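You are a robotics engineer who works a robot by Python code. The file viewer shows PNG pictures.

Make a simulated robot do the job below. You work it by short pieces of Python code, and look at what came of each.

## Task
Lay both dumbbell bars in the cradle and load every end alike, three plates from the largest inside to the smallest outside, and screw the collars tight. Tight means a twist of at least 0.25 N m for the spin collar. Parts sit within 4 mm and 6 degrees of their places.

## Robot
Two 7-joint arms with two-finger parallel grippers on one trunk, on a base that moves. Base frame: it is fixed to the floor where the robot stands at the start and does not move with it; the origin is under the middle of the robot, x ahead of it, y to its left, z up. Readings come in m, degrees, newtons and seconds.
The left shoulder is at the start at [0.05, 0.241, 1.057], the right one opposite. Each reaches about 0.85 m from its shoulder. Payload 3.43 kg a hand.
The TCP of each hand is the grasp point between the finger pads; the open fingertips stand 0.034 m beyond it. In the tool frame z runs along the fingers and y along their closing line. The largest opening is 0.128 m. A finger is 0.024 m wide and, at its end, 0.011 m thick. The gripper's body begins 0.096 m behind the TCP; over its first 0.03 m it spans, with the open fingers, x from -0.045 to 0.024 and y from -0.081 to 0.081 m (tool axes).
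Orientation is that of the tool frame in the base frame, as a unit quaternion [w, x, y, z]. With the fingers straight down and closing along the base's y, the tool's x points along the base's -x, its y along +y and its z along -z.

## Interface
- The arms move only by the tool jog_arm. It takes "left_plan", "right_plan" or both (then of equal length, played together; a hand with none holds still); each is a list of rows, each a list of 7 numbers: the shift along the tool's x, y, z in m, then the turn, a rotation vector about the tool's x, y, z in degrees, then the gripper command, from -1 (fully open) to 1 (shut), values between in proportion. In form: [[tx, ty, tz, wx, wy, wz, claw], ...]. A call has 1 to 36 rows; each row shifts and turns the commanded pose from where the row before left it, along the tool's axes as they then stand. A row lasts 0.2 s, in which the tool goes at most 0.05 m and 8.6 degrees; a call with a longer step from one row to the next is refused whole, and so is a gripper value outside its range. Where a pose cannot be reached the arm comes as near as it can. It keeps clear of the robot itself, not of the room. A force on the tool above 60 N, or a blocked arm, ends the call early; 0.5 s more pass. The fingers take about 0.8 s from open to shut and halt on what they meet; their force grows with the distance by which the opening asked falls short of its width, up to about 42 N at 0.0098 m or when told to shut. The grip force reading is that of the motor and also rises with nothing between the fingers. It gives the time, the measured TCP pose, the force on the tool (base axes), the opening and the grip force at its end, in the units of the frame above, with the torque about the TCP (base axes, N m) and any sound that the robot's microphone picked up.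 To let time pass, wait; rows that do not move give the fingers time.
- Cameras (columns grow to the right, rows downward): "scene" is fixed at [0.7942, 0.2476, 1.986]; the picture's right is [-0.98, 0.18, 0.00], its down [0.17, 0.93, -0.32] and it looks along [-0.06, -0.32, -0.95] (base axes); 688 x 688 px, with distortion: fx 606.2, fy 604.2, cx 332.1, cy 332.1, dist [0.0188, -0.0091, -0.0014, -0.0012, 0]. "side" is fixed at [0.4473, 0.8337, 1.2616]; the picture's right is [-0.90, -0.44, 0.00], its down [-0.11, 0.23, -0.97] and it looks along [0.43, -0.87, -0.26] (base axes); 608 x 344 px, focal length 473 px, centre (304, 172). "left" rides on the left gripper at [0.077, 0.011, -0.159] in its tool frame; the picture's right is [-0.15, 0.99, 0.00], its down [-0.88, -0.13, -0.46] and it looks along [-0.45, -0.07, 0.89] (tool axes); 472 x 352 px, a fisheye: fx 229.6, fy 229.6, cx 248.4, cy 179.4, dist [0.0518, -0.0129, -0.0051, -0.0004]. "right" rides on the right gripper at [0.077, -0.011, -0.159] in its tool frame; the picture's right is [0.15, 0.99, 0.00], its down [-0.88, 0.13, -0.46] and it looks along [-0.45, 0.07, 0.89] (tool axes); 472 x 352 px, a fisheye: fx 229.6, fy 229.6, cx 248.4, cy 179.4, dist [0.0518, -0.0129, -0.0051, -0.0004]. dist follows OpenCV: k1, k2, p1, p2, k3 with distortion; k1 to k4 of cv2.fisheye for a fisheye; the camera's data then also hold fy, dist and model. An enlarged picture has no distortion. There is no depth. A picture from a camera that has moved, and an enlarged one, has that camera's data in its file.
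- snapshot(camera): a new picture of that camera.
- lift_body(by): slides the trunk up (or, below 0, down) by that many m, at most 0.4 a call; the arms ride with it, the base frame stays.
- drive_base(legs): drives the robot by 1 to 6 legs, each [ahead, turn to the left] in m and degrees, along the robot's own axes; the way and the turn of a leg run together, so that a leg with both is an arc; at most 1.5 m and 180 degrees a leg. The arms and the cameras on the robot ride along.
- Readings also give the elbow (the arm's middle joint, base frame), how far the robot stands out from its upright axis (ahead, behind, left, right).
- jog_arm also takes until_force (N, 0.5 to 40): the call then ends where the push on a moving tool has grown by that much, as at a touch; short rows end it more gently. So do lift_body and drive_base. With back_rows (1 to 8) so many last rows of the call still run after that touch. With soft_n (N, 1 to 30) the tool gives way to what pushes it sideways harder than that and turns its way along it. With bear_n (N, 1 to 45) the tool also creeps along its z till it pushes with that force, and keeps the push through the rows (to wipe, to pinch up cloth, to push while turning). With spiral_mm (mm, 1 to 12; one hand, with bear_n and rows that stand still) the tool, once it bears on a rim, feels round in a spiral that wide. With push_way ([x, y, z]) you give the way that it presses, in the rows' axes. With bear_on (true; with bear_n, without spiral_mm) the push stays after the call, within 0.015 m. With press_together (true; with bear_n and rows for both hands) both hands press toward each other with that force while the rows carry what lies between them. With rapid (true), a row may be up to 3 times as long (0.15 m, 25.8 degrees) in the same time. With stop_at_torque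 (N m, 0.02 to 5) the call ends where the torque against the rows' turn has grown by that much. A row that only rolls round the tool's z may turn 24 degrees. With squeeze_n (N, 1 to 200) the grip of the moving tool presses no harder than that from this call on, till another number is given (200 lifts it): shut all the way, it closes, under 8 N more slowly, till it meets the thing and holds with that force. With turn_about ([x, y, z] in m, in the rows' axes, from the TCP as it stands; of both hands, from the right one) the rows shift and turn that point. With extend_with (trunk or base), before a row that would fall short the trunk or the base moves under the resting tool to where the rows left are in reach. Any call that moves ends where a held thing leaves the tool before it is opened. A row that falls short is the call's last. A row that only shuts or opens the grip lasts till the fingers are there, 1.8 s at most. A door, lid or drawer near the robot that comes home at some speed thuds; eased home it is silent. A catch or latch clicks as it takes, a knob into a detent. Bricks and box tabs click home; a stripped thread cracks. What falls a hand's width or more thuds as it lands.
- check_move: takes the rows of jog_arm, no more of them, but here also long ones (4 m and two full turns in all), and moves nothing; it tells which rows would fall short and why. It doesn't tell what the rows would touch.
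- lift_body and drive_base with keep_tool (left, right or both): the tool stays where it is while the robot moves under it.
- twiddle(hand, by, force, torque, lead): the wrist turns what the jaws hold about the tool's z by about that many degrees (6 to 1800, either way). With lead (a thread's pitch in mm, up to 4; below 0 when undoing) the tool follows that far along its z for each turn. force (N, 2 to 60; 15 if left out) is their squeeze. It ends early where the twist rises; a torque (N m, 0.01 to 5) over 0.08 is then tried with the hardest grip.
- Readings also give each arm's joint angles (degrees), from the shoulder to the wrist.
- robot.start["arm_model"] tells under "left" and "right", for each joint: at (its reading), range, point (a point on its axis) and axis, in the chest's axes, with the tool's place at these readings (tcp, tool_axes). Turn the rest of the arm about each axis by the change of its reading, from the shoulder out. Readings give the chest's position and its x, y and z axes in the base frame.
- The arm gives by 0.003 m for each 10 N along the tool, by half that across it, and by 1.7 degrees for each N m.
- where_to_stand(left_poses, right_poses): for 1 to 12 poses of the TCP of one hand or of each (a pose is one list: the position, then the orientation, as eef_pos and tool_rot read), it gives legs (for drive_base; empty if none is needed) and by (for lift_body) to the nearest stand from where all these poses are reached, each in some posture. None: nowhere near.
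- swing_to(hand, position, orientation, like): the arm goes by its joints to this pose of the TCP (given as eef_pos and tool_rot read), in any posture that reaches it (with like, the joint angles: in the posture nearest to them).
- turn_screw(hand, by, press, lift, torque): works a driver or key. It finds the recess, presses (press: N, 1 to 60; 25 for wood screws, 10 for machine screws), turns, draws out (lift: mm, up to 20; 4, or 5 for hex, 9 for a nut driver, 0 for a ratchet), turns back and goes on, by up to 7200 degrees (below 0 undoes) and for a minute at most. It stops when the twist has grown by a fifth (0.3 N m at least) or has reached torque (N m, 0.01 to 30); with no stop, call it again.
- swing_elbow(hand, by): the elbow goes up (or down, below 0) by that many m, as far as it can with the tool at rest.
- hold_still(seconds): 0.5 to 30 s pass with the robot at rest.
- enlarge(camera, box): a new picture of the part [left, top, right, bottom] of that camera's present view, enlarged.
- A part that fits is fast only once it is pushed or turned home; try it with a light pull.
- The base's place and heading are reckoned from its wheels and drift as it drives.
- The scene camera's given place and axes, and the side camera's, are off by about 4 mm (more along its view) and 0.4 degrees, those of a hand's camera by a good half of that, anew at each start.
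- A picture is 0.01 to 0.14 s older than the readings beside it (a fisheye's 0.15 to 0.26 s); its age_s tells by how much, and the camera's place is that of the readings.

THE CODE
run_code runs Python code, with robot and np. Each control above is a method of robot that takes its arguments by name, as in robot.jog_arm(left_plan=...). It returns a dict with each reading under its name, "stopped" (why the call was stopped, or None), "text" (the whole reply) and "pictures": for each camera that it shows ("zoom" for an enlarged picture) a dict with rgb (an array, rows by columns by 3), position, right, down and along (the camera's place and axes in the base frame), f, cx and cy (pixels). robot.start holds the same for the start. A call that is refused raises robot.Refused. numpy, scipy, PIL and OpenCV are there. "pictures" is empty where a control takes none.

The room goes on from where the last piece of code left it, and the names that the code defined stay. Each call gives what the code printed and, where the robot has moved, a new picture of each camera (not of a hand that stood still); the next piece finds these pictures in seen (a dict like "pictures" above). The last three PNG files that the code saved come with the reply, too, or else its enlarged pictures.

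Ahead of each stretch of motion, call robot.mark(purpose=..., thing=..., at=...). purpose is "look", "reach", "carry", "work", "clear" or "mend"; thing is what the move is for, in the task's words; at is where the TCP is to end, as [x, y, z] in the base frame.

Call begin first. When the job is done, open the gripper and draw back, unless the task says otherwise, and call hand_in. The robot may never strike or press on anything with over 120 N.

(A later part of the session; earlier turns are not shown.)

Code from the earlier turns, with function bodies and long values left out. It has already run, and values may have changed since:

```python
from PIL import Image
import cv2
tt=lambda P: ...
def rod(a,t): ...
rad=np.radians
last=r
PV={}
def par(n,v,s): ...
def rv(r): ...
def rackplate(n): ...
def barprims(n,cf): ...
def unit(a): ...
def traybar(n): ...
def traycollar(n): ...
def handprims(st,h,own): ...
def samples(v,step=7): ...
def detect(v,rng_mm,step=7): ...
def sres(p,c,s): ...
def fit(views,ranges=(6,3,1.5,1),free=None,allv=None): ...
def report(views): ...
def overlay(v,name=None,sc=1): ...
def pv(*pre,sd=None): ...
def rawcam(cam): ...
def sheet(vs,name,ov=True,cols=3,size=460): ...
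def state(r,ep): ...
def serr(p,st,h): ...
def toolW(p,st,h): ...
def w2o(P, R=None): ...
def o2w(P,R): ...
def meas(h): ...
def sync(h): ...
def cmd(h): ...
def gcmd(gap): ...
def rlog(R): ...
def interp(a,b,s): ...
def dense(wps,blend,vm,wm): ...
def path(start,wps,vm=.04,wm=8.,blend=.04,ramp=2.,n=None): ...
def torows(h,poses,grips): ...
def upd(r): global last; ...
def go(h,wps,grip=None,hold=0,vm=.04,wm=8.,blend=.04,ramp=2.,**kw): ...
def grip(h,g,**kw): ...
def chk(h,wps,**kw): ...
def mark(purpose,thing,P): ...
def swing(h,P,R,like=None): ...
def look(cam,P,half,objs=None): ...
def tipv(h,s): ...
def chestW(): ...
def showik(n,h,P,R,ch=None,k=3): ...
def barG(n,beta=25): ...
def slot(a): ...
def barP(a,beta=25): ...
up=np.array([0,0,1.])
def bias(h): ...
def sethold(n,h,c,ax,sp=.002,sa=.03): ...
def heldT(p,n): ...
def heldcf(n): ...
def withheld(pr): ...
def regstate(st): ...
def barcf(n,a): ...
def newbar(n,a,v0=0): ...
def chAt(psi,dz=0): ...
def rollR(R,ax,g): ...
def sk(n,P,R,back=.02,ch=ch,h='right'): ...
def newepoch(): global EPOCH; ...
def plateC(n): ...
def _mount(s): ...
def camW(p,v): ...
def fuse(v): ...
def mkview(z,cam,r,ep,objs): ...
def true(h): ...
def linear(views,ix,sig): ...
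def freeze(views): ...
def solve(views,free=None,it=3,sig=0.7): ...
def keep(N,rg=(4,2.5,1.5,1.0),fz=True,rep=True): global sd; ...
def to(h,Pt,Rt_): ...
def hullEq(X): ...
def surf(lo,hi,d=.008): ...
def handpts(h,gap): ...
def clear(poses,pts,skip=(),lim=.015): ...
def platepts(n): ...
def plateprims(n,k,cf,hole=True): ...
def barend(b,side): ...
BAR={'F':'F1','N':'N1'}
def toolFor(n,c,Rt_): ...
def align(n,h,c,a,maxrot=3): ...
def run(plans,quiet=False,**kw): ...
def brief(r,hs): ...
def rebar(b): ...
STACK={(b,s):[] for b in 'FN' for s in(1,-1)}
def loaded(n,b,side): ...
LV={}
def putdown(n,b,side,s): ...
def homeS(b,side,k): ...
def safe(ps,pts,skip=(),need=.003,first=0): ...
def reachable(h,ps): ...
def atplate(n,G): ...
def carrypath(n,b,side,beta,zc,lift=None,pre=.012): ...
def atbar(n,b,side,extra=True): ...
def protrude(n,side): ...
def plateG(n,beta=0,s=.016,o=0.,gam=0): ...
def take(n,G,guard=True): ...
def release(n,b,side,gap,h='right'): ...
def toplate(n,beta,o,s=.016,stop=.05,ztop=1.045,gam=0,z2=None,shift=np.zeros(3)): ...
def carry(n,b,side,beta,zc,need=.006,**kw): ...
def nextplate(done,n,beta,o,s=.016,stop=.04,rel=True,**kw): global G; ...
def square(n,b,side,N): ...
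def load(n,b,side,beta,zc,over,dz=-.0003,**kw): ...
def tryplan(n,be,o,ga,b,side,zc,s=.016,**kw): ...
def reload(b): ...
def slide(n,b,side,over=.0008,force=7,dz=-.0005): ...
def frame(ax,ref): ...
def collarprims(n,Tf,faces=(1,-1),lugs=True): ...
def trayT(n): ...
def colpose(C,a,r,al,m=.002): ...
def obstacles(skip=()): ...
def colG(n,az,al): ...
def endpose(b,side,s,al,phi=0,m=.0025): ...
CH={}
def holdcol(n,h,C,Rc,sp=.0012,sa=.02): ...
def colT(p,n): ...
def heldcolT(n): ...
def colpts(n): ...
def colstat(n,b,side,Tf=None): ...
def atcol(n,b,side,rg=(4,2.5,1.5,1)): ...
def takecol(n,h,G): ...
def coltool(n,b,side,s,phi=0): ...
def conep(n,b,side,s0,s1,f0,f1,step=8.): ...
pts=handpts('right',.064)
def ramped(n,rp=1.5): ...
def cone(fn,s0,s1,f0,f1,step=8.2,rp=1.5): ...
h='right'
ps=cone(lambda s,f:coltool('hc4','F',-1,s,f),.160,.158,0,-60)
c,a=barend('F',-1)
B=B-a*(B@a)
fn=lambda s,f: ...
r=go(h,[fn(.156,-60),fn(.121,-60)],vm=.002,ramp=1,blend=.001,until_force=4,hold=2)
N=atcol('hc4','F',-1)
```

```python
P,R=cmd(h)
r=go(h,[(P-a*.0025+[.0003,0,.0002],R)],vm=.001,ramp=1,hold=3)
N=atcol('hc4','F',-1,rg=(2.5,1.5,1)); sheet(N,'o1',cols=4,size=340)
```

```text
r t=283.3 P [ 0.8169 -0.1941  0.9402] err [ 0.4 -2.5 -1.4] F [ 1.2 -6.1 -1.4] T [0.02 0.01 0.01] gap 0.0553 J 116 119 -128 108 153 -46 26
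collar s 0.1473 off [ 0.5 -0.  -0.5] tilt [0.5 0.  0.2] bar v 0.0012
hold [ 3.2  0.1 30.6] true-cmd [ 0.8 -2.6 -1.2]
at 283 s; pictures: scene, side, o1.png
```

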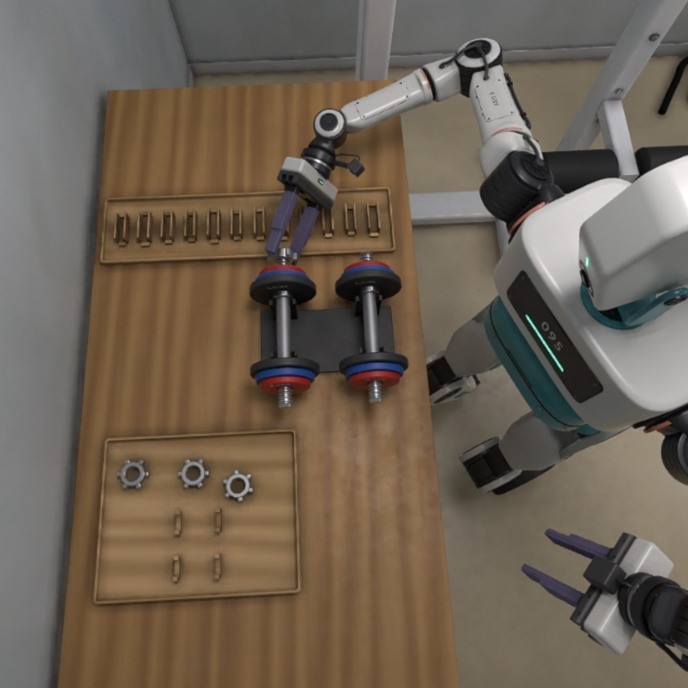

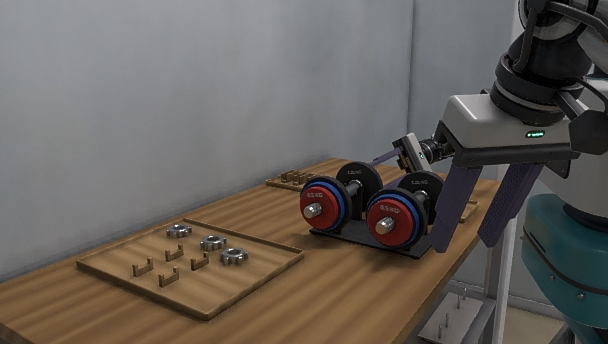

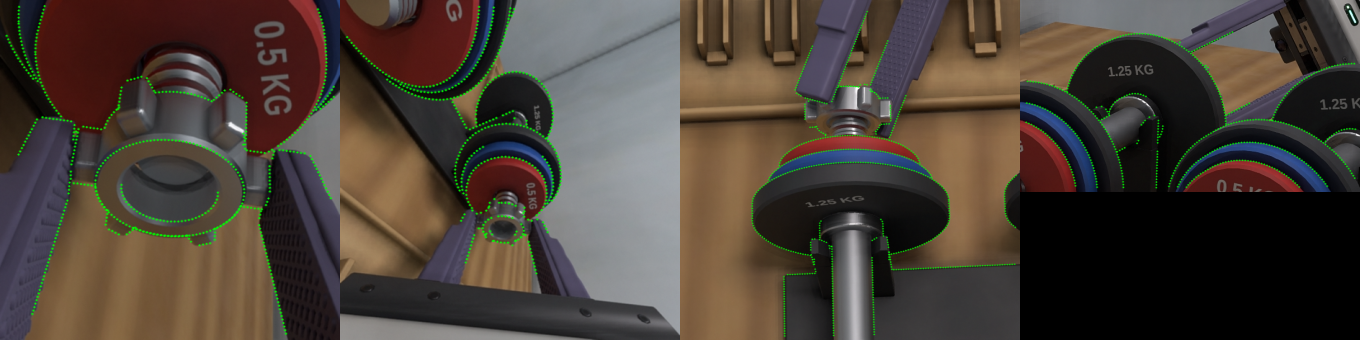

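```python
def scmd(n,b,side):
    c,a=barend(b,side); P,R=cmd(CH[n][0]); return (P+R@colT(PV,n)[0]-c)@a
def axT(h,b,side):
    """force along the bar (toward the plates) and twist about it, on the tool"""
    c,a=barend(b,side); P,R=meas(h); F=tt(last[h+'_ft_force']); T_=tt(last[h+'_ft_torque'])+np.cross(P-c,F); return round(float(F@a),1),round(float(T_@a),3)
s0=scmd('hc4','F',-1); B=B+[.0003,0,.0002]
fn=lambda s,f:(coltool('hc4','F',-1,s,f)[0]+B*(1-(f+60)/240),coltool('hc4','F',-1,s,f)[1])
ps=cone(fn,s0,s0-.002,-60,60)
r=run({h:(ps+[ps[-1]]*2,None)},stop_at_torque=.35); print('elbow',o2w(r['right_elbow'],np.eye(3))[0],axT(h,'F',-1),scmd('hc4','F',-1))
N=atcol('hc4','F',-1); sheet(N,'o1',cols=4,size=340)
```

```text
r t=287.3 P [ 0.8369 -0.1933  0.9399] err [ 0.5 -3.7 -1. ] F [-0.9 -7.6 -0.6] T [ 0.08 -0.02  0.  ] gap 0.0553 J 65 73 -83 53 165 -105 130
elbow [ 0.6435 -0.3983  1.0829] (7.6, 0.018) 0.14254344783568942
collar s 0.1469 off [-0.5 -0.  -0.6] tilt [-0.2  0.   0. ] bar v 0.0012
hold [ 3.1  0.1 30.6] true-cmd [-0.2 -4.4 -1.1]
at 287 s; pictures: scene, right, side, o1.png
```

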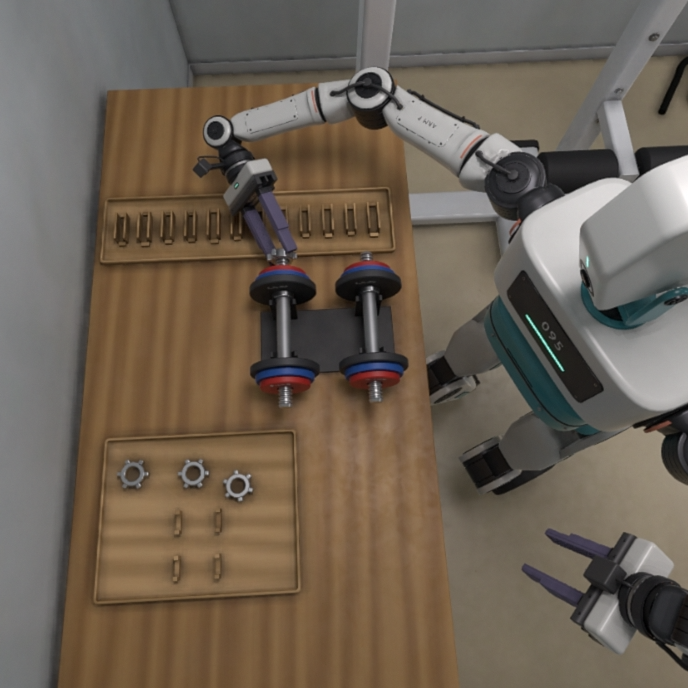

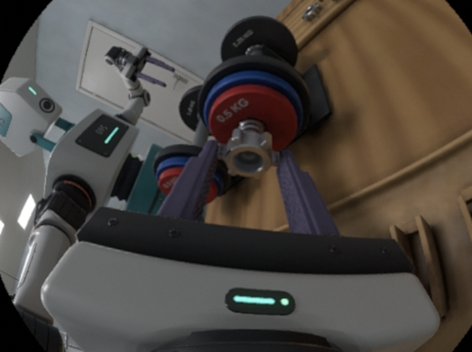

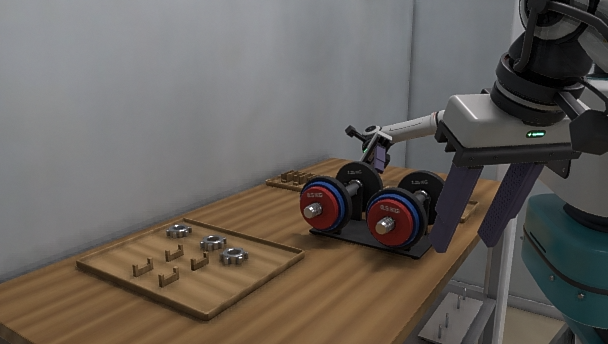

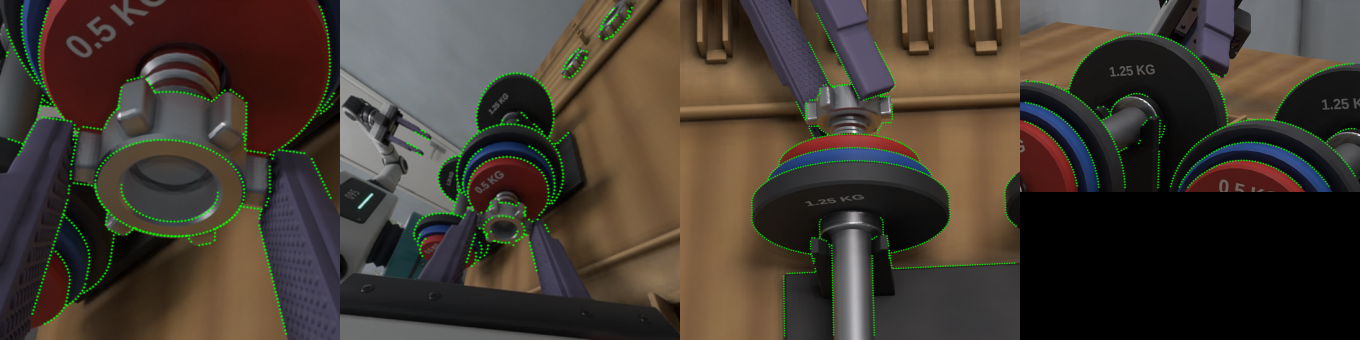

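```python
P,R=cmd(h)
r=go(h,[(P+a*.0062,R)],vm=.002,ramp=1,hold=3); print(axT(h,'F',-1),scmd('hc4','F',-1))
N=atcol('hc4','F',-1,rg=(3,1.5,1)); sheet(N,'o1',cols=4,size=340)
```

```text
r t=289.3 P [ 0.8374 -0.195   0.9394] err [ 1.1  0.8 -1.5] F [-0.6 -0.4 -0.9] T [-0.05 -0.05  0.03] gap 0.0553 J 65 73 -83 52 165 -106 130
(0.4, 0.04) 0.14873565006212877
collar s 0.1483 off [-0.2 -0.  -0.9] tilt [ 0.  -0.  -0.2] bar v 0.0013
hold [ 3.1  0.1 30.7] true-cmd [ 0.2  0.4 -1.4]
at 289 s; pictures: scene, side, o1.png
```

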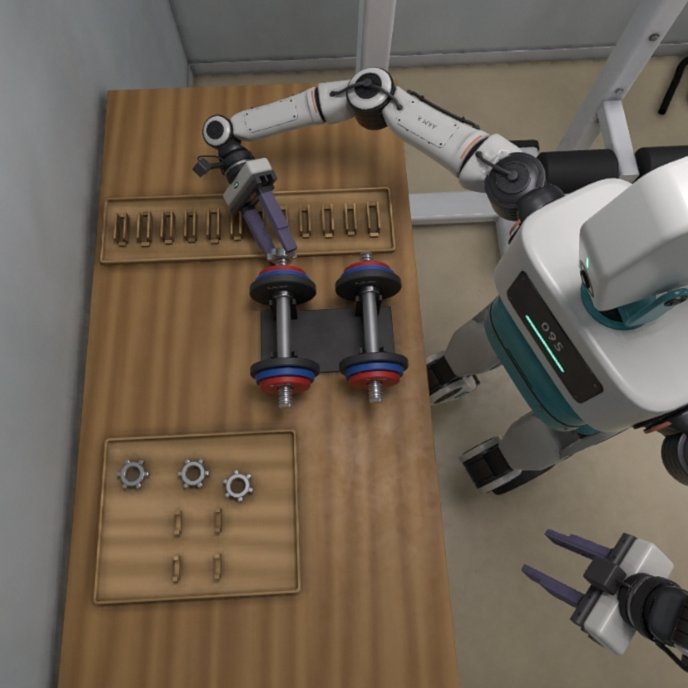

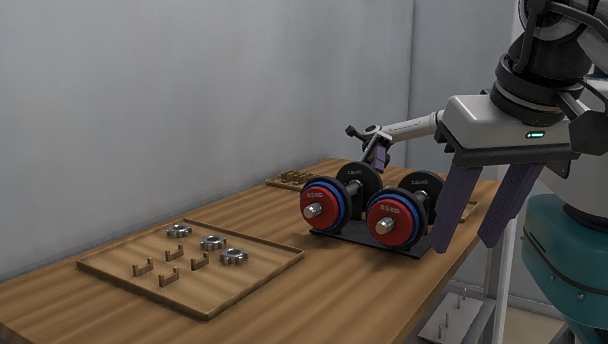

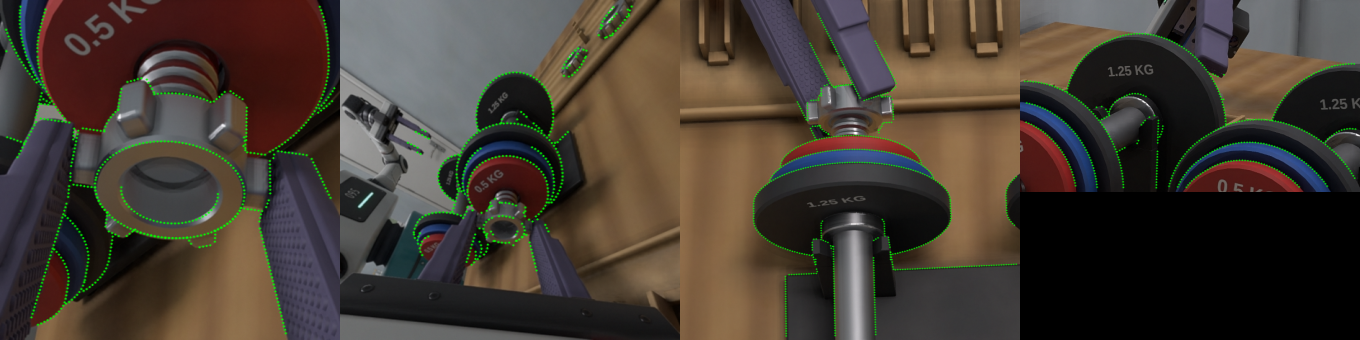

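```python
P,R=cmd(h)
r=go(h,[(P-a*.004+[0,0,.0004],R)],vm=.002,ramp=1,hold=2); print(axT(h,'F',-1))
N=atcol('hc4','F',-1,rg=(3,1.5,1)); C0,Q0=heldcolT('hc4')(PV)
r=run({h:([cmd(h)]*5,gcmd(.0587))})
NC=[0]
def freecol(b,side,C,Q,sp=.0015,sa=.08):
    NC[0]+=1; n='fc%d'%NC[0]
    for i in range(3): par(n+'_p%d'%i,C[i],sp); par(n+'_k%d'%i,0,sa)
    return n,lambda p:(np.array([p[n+'_p%d'%i] for i in range(3)]),rv([p[n+'_k%d'%i] for i in range(3)])@Q)
n_,Tf=freecol('F',-1,C0,Q0); ob=withheld(collarprims(n_,Tf,faces=(1,)))
N2=[look(h,C0,.045,ob),look(h,C0-a*.05,.14,ob),look('scene',C0,.07,ob)]; keep(N2,rep=False,fz=False); colstat(n_,'F',-1,Tf); sheet([N[0],N2[0],N2[2]],'o1',cols=3,size=450)
```

```text
r t=290.6 P [ 0.8369 -0.1941  0.9399] err [ 0.6 -2.2 -1.4] F [-1.2 -5.4 -1.9] T [-0.06  0.   -0.08] gap 0.0553 J 65 73 -83 53 165 -106 130
(5.4, -0.016)
collar s 0.1471 off [-0.1 -0.  -0.5] tilt [ 0.1 -0.  -0.1] bar v 0.0013
hold [ 3.1  0.1 30.7] true-cmd [ 0.3 -2.4 -1.5]
r t=292.2 P [ 0.8372 -0.1934  0.9401] err [ 0.9 -1.6 -1.2] F [-0.5  0.3 -0.7] T [0.02 0.01 0.04] gap 0.0582 J 65 72 -82 52 165 -106 130
collar s 0.1475 off [ 0.1 -0.  -0.4] tilt [-0.   0.   2.4] bar v 0.0013
at 292 s; pictures: scene, right, side, o1.png
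```

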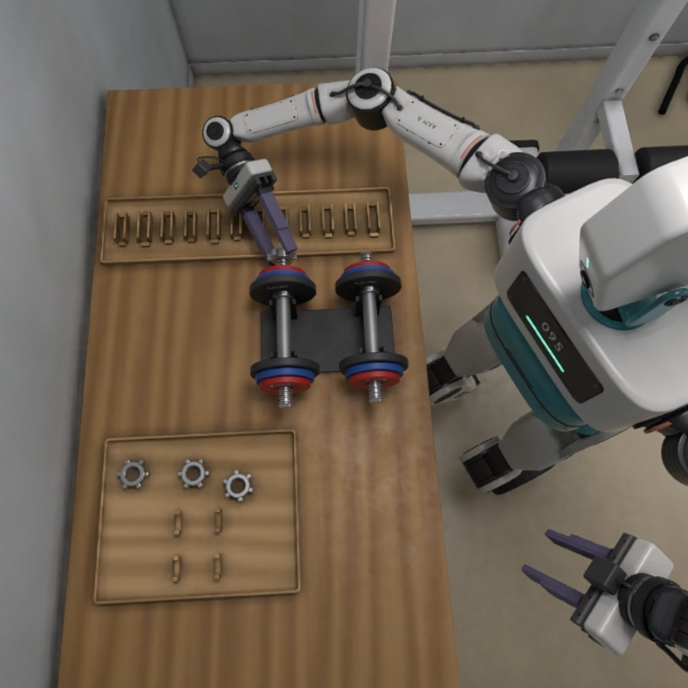

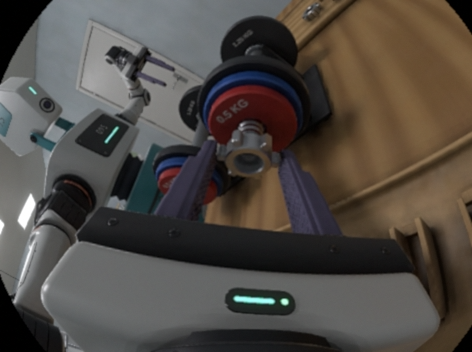

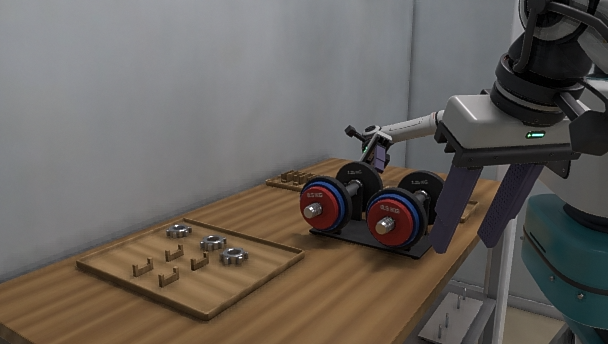

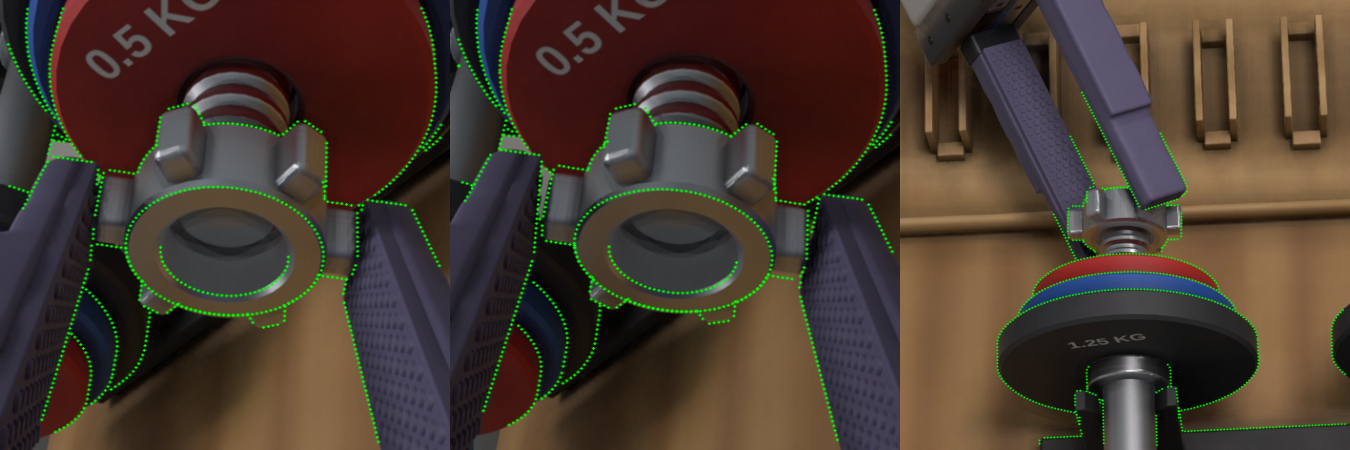

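```python
src10=r'''
def stroke(h,b,side,s,adv,push,al=27,f0=-60,f1=60,m=.001,B=None,torque=.35,gap=.066,relax=True):
    """open, swing back to f0, shut on the collar (at s), turn to f1"""
    fn=lambda s_,f:(lambda E:(E[0]+(np.zeros(3) if B is None else B(f)),E[1]))(endpose(b,side,s_,al,f,m))
    c,a=barend(b,side); P,R=cmd(h); r0=unit(up-a*(up@a)); x=R[:,0]; fc=np.degrees(np.arctan2(np.cross(r0,x)@-a,r0@x))
    E0=fn(s,fc); dp=P-E0[0]; dr=rlog(R@E0[1].T); back=cone(fn,s,s,fc,f0,step=8.0,rp=1.2); k=len(back)
    back=[(p+dp*max(0,1-(i+1)/k*1.5),rv(dr*max(0,1-(i+1)/k*1.5))@Q) for i,(p,Q) in enumerate(back)]
    turn=cone(fn,s,s-adv,f0,f1,step=8.2,rp=1.2); turn=[(p-a*push*min(1,(i+1)/2),Q) for i,(p,Q) in enumerate(turn)]
    g=gcmd(gap); ps=[(P,R)]+back+[back[-1]]+turn+[turn[-1]]*2; gs=[g]*(1+k)+[1.]*(3+len(turn))
    r=run({h:(ps,gs)},quiet=True,**(dict(stop_at_torque=torque) if torque else {}))
    return r
def oncol(h,b,side,s,rg=(3,2,1.2,1),ph=0):
    """measure a collar that sits on the bar, a lug taken to lie along the closing line"""
    c,a=barend(b,side); P,R=meas(h); Q=frame(a,rod(-a,rad(ph))@R[:,1]); NC[0]+=1; n='oc%d'%NC[0]
    par(n+'_s',s,.003); par(n+'_u',0,.0005); par(n+'_z',0,.0005); par(n+'_k0',0,.02); par(n+'_k1',0,.15); par(n+'_k2',0,.02); bc=barcf(BAR[b],1 if b=='F' else -1)
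    def Tf(p):
        c,a=bc(p); return c+a*side*p[n+'_s']+np.array([p[n+'_u'],0,p[n+'_z']]),rv([p[n+'_k%d'%i] for i in range(3)])@Q
    ob=withheld(collarprims(n,Tf,faces=(1,))); C=Tf(PV)[0]
    N=[look(h,C,.045,ob),look(h,C-a*.05,.14,ob),look('scene',C-a*.03,.09,ob)]
    keep(N,rg=rg,rep=False); dv=(true(h)[0]-cmd(h)[0])*1e3
    print('t %.0f collar s %.4f lug %.0f tilt %.1f %.1f bar v %.4f'%(last['time_s'],PV[n+'_s'],np.degrees(PV[n+'_k1']),np.degrees(PV[n+'_k0']),np.degrees(PV[n+'_k2']),PV[BAR[b]+'_v']),'axial,twist',axT(h,b,side),'F',tt(last[h+'_ft_force']).round(1),'gap',last[h+'_finger_gap'],'true-cmd',dv.round(1),last['stopped'] or '')
    return PV[n+'_s'],N,Tf
'''
open('col3.py','w').write(src10); exec(src10)
Bf=lambda f:np.array([-.0005,0,.001+.0003*f/60])
print(clear([endpose('F',-1,.147,27,f,.001) for f in(-60,60)],handpts(h,.066)))
print(reachable(h,[endpose('F',-1,.147,27,f,.001) for f in list(range(60,-61,-10))+list(range(-50,61,10))]))
r=stroke(h,'F',-1,.1473,.001,.0025,B=Bf); brief(r,[h])
s_,N,Tf=oncol(h,'F',-1,.146); sheet(N,'o1',cols=3,size=400)
```

```text
{'div': (0.0072, 0)}
True
r t=301.1 P [ 0.8358 -0.1898  0.9403] err [-0.   0.4 -1.3] F [ 1.5 -0.  -0.8] T [ 0.26 -0.02  0.24] gap 0.0554 J 65 73 -83 54 165 -104 130
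t 301 collar s 0.1444 lug 1 tilt 0.1 -2.3 bar v 0.0013 axial,twist (0.0, 0.001) F [ 1.5 -0.  -0.8] gap 0.0554 true-cmd [ 0.2 -0.2 -1.4]
at 301 s; pictures: scene, right, side, o1.png
```

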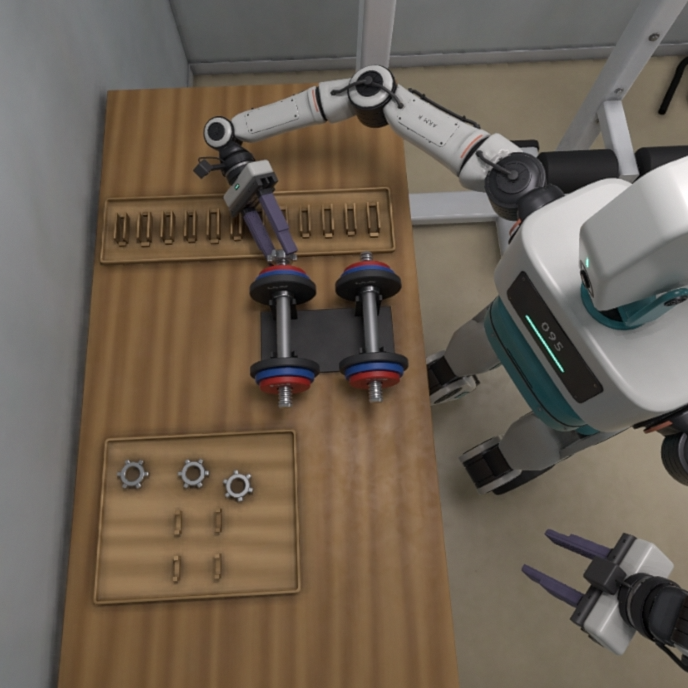

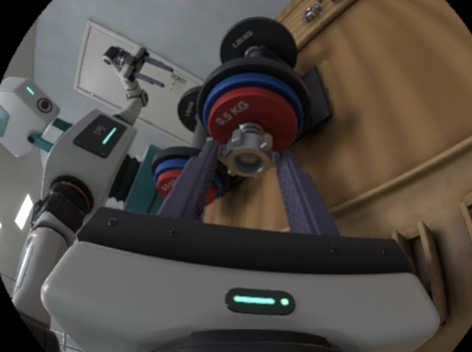

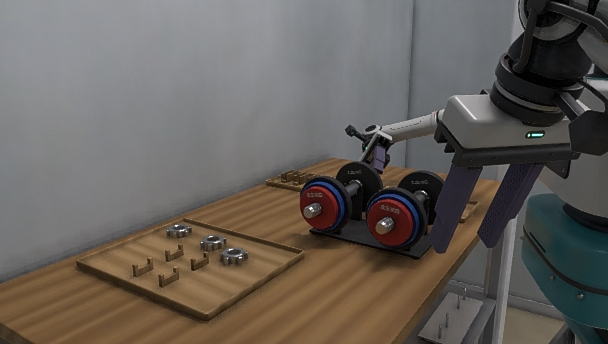

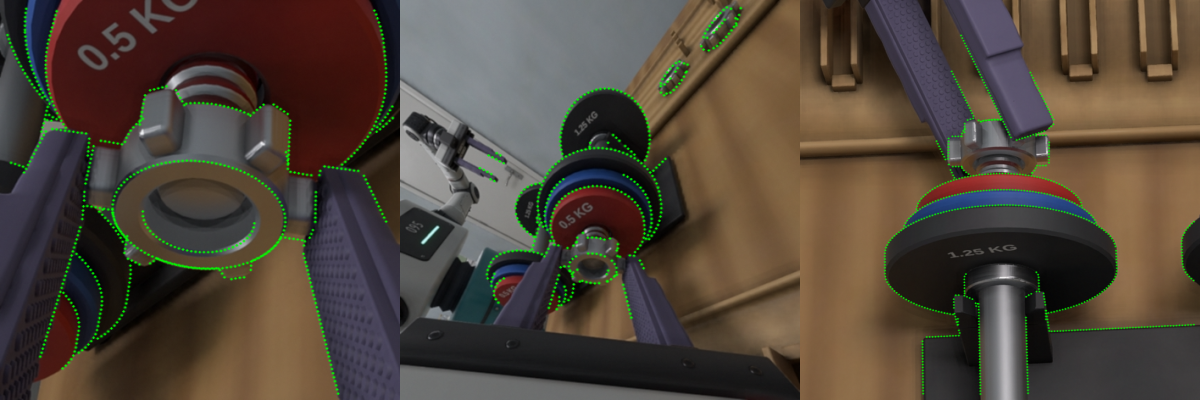

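```python
P,R=true(h); print('true-cmd rot',np.degrees(rlog(R@cmd(h)[1].T)).round(2),'tool y',R[:,1],'tool x',R[:,0]); print(last['text'])
C=Tf(PV)[0]; v1=look('scene',C,.03); v2=look(h,C,.036)
im=cv2.resize(v1['rgb'][130:560,130:560],(700,700),interpolation=cv2.INTER_CUBIC); im2=cv2.resize(v2['rgb'],(700,700),interpolation=cv2.INTER_CUBIC)
Image.fromarray(np.hstack([im,im2])).save('o1.png')
```

```text
true-cmd rot [ 0.06 -0.23  0.28] tool y [ 0.5035  0.0022 -0.864 ] tool x [0.7675 0.4582 0.4484]
time_s: 301.1
left_eef_pos: [0.4927, 0.332, 1.0809]
left_tool_rot: [0.197, 0.407, 0.887, -0.089]
left_ft_force: [-0.9, -1.0, -0.8]
left_mean force: [-0.1, -0.25, -0.03]
left_ft_torque: [-0.02, -0.01, 0.05]
left_finger_gap: 0.0504
left_gripper_force: 0.1
left_joint angles: [77.7, 86.5, -37.8, 130.4, 124.1, -95.5, -13.3]
left_elbow: [0.2062, 0.5378, 1.1389]
right_eef_pos: [0.8025, -0.2947, 0.9403]
right_tool_rot: [-0.618, 0.727, 0.294, 0.059]
right_ft_force: [1.5, -0.2, -0.8]
right_mean force: [1.3, -0.49, -0.74]
right_ft_torque: [0.26, -0.05, 0.24]
right_finger_gap: 0.0554
right_gripper_force: 41.6
right_joint angles: [65.3, 73.3, -83.3, 54.2, 165.2, -104.0, 130.0]
right_elbow: [0.5854, -0.4798, 1.0821]
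right joints allow a turn about the tool's z of: [40.0, -310.0]
trunk travel left (down, up): [-0.3, 0.102]
robot x, y, heading: [0.2822, -0.0143, 17.0]
stands out: [0.499, 0.28, 0.614, 0.695]
chest position: [0.285, -0.0141, 1.1287]
chest axes: [[0.9561, 0.293, -0.0002], [-0.293, 0.9561, 0.0002], [0.0002, -0.0002, 1.0]]
stops so far: 1
at 301 s; pictures: o1.png
```

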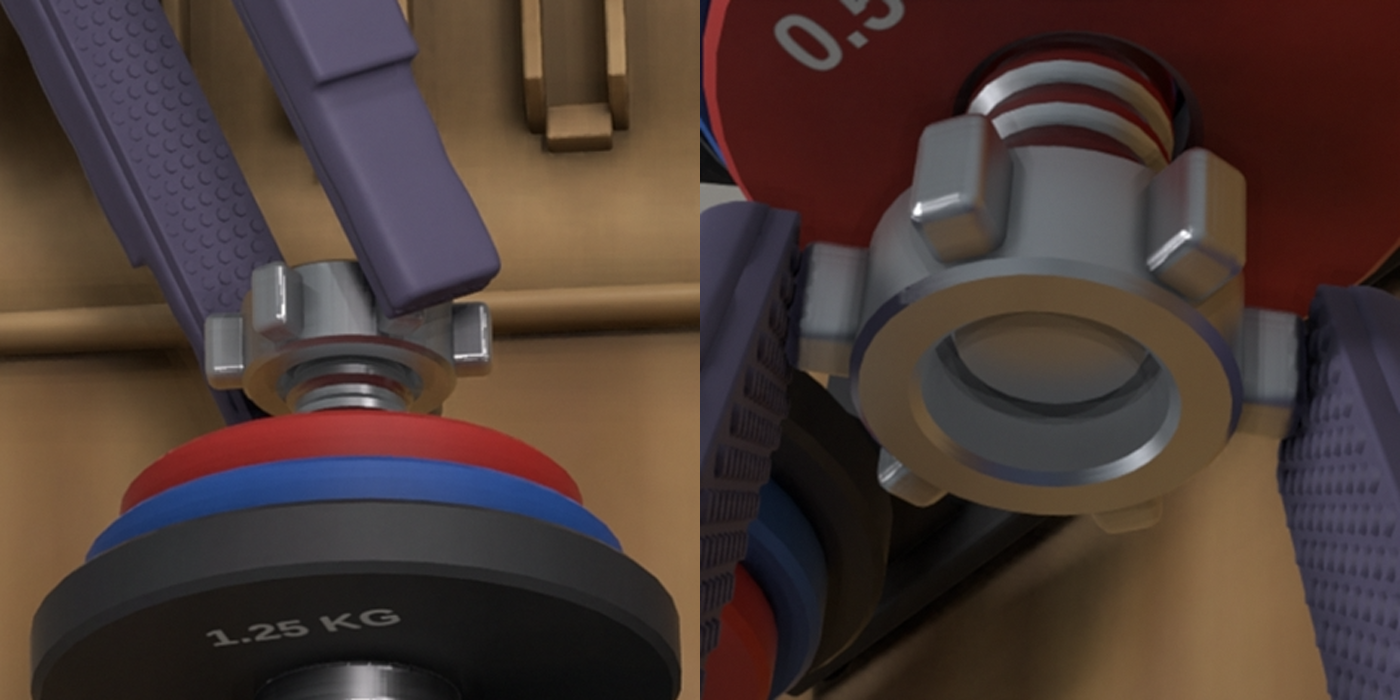

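```python
r=stroke(h,'F',-1,s_,.003,0,B=Bf); brief(r,[h])
s_,N,Tf=oncol(h,'F',-1,s_-.003); sheet(N,'o1',cols=3,size=400)
```

```text
r t=309.7 P [ 0.8371 -0.1871  0.941 ] err [ 1.3  0.8 -0.6] F [ 2.3 -0.5 -3.5] T [ 0.17 -0.05  0.03] gap 0.0554 J 65 73 -83 54 165 -104 130
t 310 collar s 0.1420 lug 1 tilt 0.2 -2.0 bar v 0.0013 axial,twist (0.5, -0.002) F [ 2.3 -0.5 -3.5] gap 0.0554 true-cmd [ 1.2 -0.3 -1. ]
at 310 s; pictures: scene, side, o1.png
```

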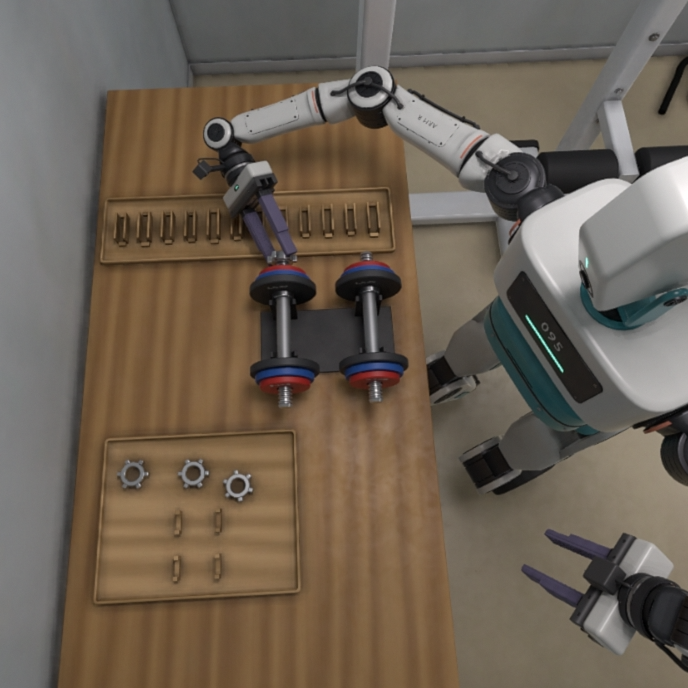

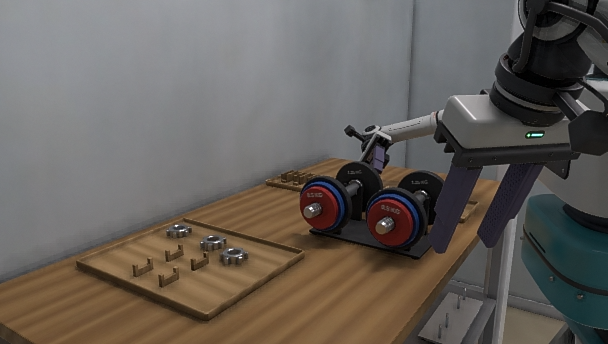

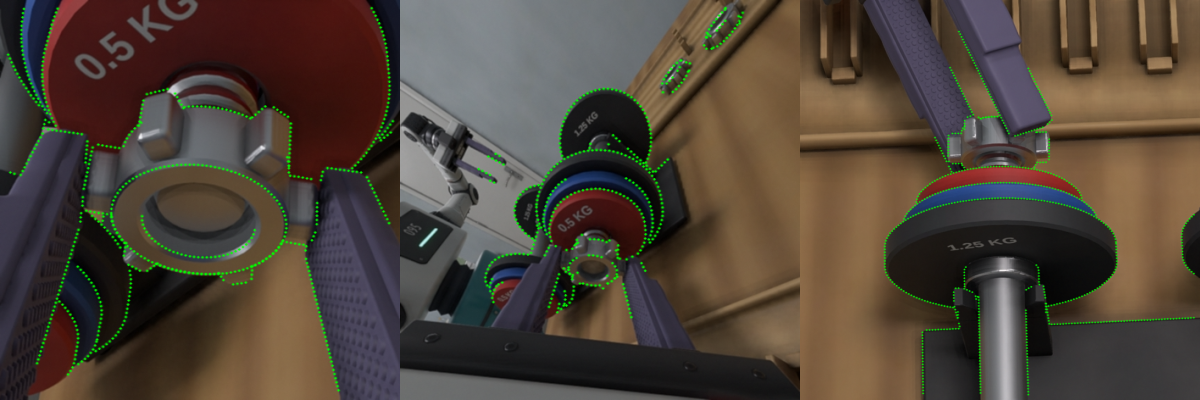

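```python
LEAD=.007
def runon(h,b,side,s,stop=.1215,nmax=12,B=None,**kw):
    N=None; f0=kw.get('f0',-60); f1=kw.get('f1',60); adv=LEAD*(f1-f0)/360
    for i in range(nmax):
        if s-adv<stop: break
        r=stroke(h,b,side,s,adv+.0002,0,m=.001 if s>.129 else .003,B=B,**kw)
        s2,N,Tf=oncol(h,b,side,s-adv,rg=(2.5,1.5,1))
        ok=not r['stopped'] and abs(s-s2-adv)<.0012 and r[h+'_finger_gap']>.049 and np.linalg.norm(r[h+'_ft_force'])<12; s=s2
        if not ok: print('check'); break
    return s,N
Bf=lambda f:np.array([-.0003,0,.0008])
s_,N=runon(h,'F',-1,s_,B=Bf); sheet(N,'o1',cols=3,size=400)
```

```text
t 319 collar s 0.1393 lug 2 tilt -0.1 -0.7 bar v 0.0013 axial,twist (-0.1, 0.03) F [-1.6  0.1 -0.3] gap 0.0554 true-cmd [ 0.2  0.2 -0.9] 
t 328 collar s 0.1371 lug 1 tilt -0.4 0.1 bar v 0.0013 axial,twist (-2.6, 0.053) F [ 2.3  2.6 -3.2] gap 0.0554 true-cmd [ 0.5  1.2 -0.7] 
t 337 collar s 0.1347 lug 2 tilt -0.4 0.6 bar v 0.0012 axial,twist (-1.3, -0.003) F [ 0.7  1.3 -5. ] gap 0.0554 true-cmd [ 0.3 -0.3 -0.8] 
t 347 collar s 0.1326 lug 1 tilt -0.3 -1.6 bar v 0.0013 axial,twist (1.9, 0.014) F [-0.4 -1.9 -4. ] gap 0.0554 true-cmd [ 1.2 -0.6 -0.2] 
t 356 collar s 0.1302 lug 1 tilt 1.0 -1.4 bar v 0.0013 axial,twist (1.6, 0.037) F [ 2.6 -1.6 -4.8] gap 0.0554 true-cmd [ 0.8 -0.4 -0.2] 
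t 365 collar s 0.1278 lug 1 tilt 0.8 -1.2 bar v 0.0013 axial,twist (0.8, -0.007) F [ 1.  -0.8 -7.5] gap 0.0554 true-cmd [ 0.5 -1.  -0.5] 
t 375 collar s 0.1255 lug 1 tilt 0.8 -0.5 bar v 0.0012 axial,twist (3.1, 0.025) F [-0.2 -3.2 -7.5] gap 0.0554 true-cmd [ 1.  -1.3 -0.2] 
t 384 collar s 0.1230 lug 1 tilt 1.1 0.1 bar v 0.0012 axial,twist (-3.3, 0.057) F [-1.1  3.3 -7.7] gap 0.0554 true-cmd [ 1.5 -0.4  0.1]
at 384 s; pictures: scene, right, side, o1.png
```

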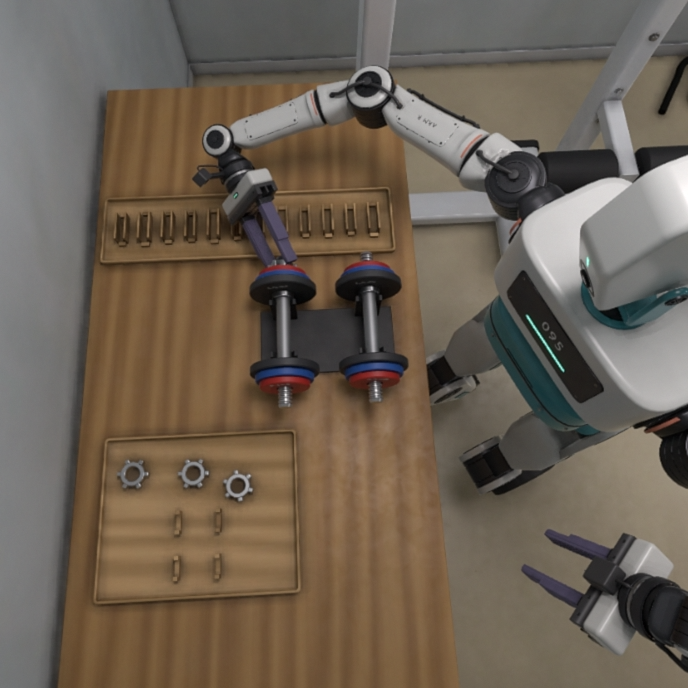

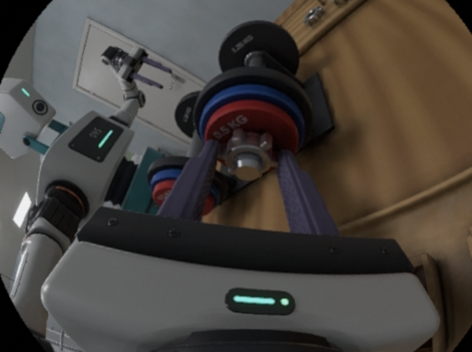

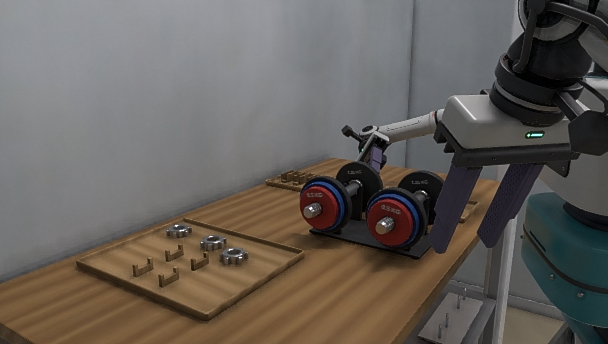

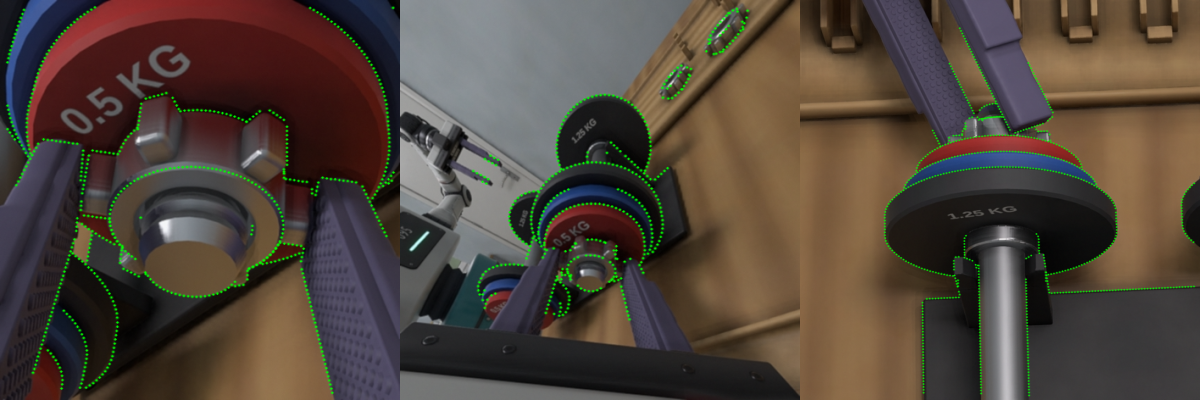

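```python
Bf=lambda f:np.array([-.0003,0,.0001])
for i in range(2):
    r=stroke(h,'F',-1,s_,.0024,0,m=.003,B=Bf,torque=.18)
    if i==1 or r['stopped']:
        for m_,s__ in zip(STACK[('F',-1)][1:],(.0915,.1039)): PV[LV[m_]+'_s']=s__
        reload('F')
    s_,N,Tf=oncol(h,'F',-1,s_-.0022,rg=(2.5,1.5,1))
    if r['stopped']: break
brief(r,[h]); print([round(PV[LV[m]+'_s'],4) for m in STACK[('F',-1)]]); sheet(N,'o1',cols=3,size=400)
```

```text
t 393 collar s 0.1208 lug 1 tilt -0.5 0.8 bar v 0.0012 axial,twist (0.7, -0.027) F [-0.8 -0.7 -5.7] gap 0.0554 true-cmd [ 0.5 -0.3  0.3] 
t 403 collar s 0.1186 lug 1 tilt -0.6 0.6 bar v 0.0011 axial,twist (3.4, 0.012) F [-2.2 -3.4 -7.4] gap 0.0554 true-cmd [ 1.1 -1.   0.4] 
r t=403.2 P [ 0.8364 -0.1668  0.94  ] err [ 0.4  0.1 -0.2] F [-2.2 -3.4 -7.4] T [ 0.29 -0.07  0.31] gap 0.0554 J 67 73 -85 58 165 -100 131
[np.float64(0.0775), np.float64(0.0918), np.float64(0.1041)]
at 403 s; pictures: scene, right, side, o1.png
```

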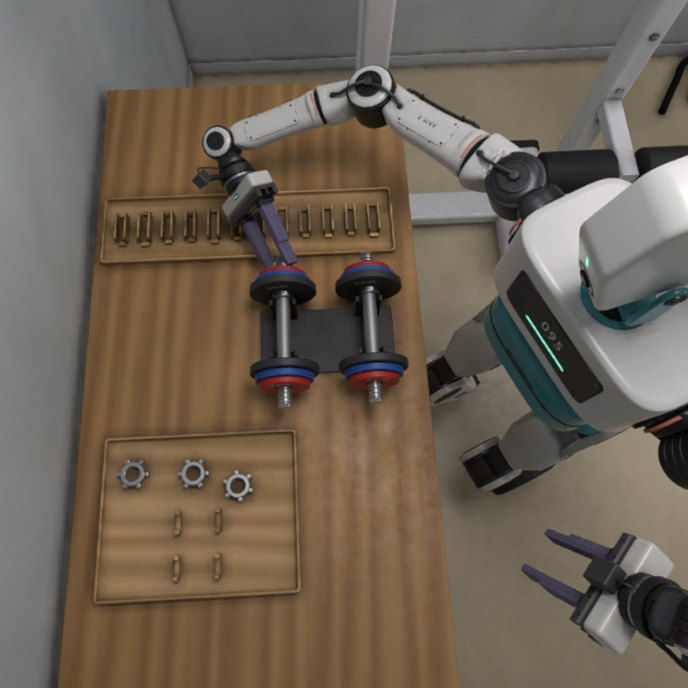

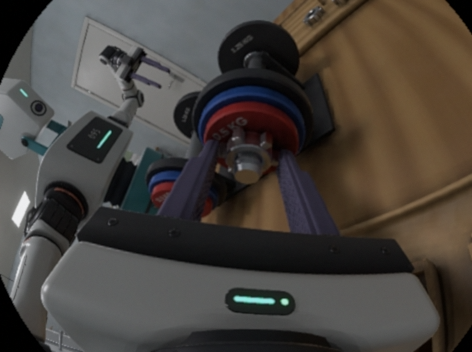

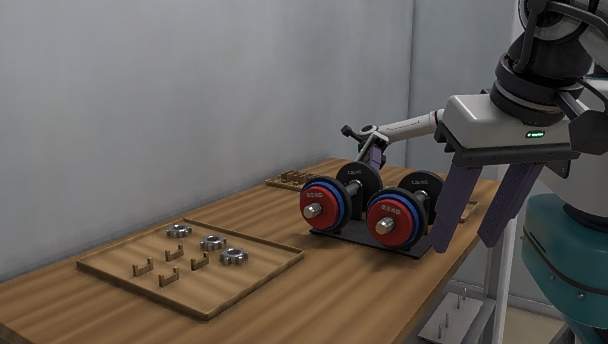

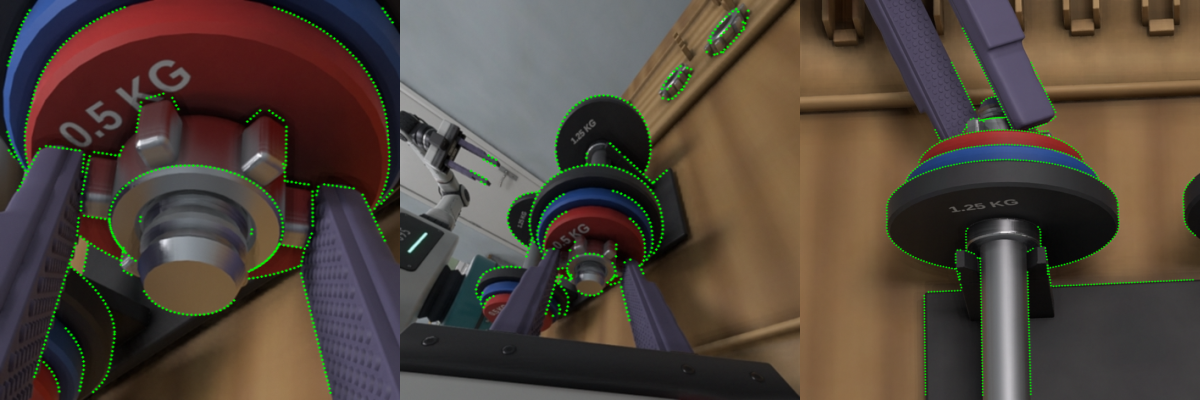

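```python
src11=r'''
def phinow(h,b,side):
    c,a=barend(b,side); r0=unit(up-a*(up@a)); x=cmd(h)[1][:,0]; return np.degrees(np.arctan2(np.cross(r0,x)@-a,r0@x))
def regrip(h,b,side,s,f0,al=27,m=.003,B=None,gap=.066):
    fn=lambda s_,f:(lambda E:(E[0]+(np.zeros(3) if B is None else B(f)),E[1]))(endpose(b,side,s_,al,f,m))
    P,R=cmd(h); fc=phinow(h,b,side); E0=fn(s,fc); dp=P-E0[0]; dr=rlog(R@E0[1].T); back=cone(fn,s,s,fc,f0,step=8.0,rp=1.2); k=len(back)
    back=[(p+dp*max(0,1-(i+1)/k*1.5),rv(dr*max(0,1-(i+1)/k*1.5))@Q) for i,(p,Q) in enumerate(back)]
    return run({h:([(P,R)]+back+[back[-1]],[gcmd(gap)]*(1+k)+[1.])},quiet=True)
def twist(h,b,side,deg,step,torque=None,hold=2,lead=.007):
    c,a=barend(b,side); P,R=cmd(h); n=int(np.ceil(abs(deg)/step)); ps=[]
    o=heldpivot(h,b,side)
    for i in range(1,n+1):
        t=deg*i/n; Q=rod(-a,rad(t)); ps.append((o+Q@(P-o)-a*lead*t/360,Q@R))
    r=run({h:(ps+[ps[-1]]*hold,None)},quiet=True,**(dict(stop_at_torque=torque) if torque else {}))
    print('t %.0f phi %.1f axial,twist'%(r['time_s'],phinow(h,b,side)),axT(h,b,side),'F',tt(r[h+'_ft_force']).round(1),'gap',r[h+'_finger_gap'],(r['stopped'] or ''),[l for l in r['text'].split('\n') if 'sound' in l or 'heard' in l])
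    return r
def heldpivot(h,b,side):
    return barend(b,side)[0]+PIV.get(h,np.zeros(3))
PIV={}
'''
open('col4.py','w').write(src11); exec(src11)
v0=[look('side',slot(1)+[0,.12,0],.07),look('scene',slot(1),.16)]
r=regrip(h,'F',-1,.1186,0,B=Bf); print(axT(h,'F',-1),r['right_finger_gap'])
r=twist(h,'F',-1,56,2.0,torque=.5); print(r['text'].split('stops so far')[-1])
v1=[look('side',slot(1)+[0,.12,0],.07),look('scene',slot(1),.16)]; sheet(v0+v1,'o1',ov=False,cols=4,size=340)
```

```text
(-0.1, 0.056) 0.0554
t 413 phi 32.2 axial,twist (-0.4, 0.129) F [0.  0.4 0. ] gap 0.0554 stopped in row 18 (right hand): the torque grew by the amount asked; the commanded pose is now the measured one []
: 1
stopped in row 18 (right hand): the torque grew by the amount asked; the commanded pose is now the measured one
at 413 s; pictures: scene, right, side, o1.png
```

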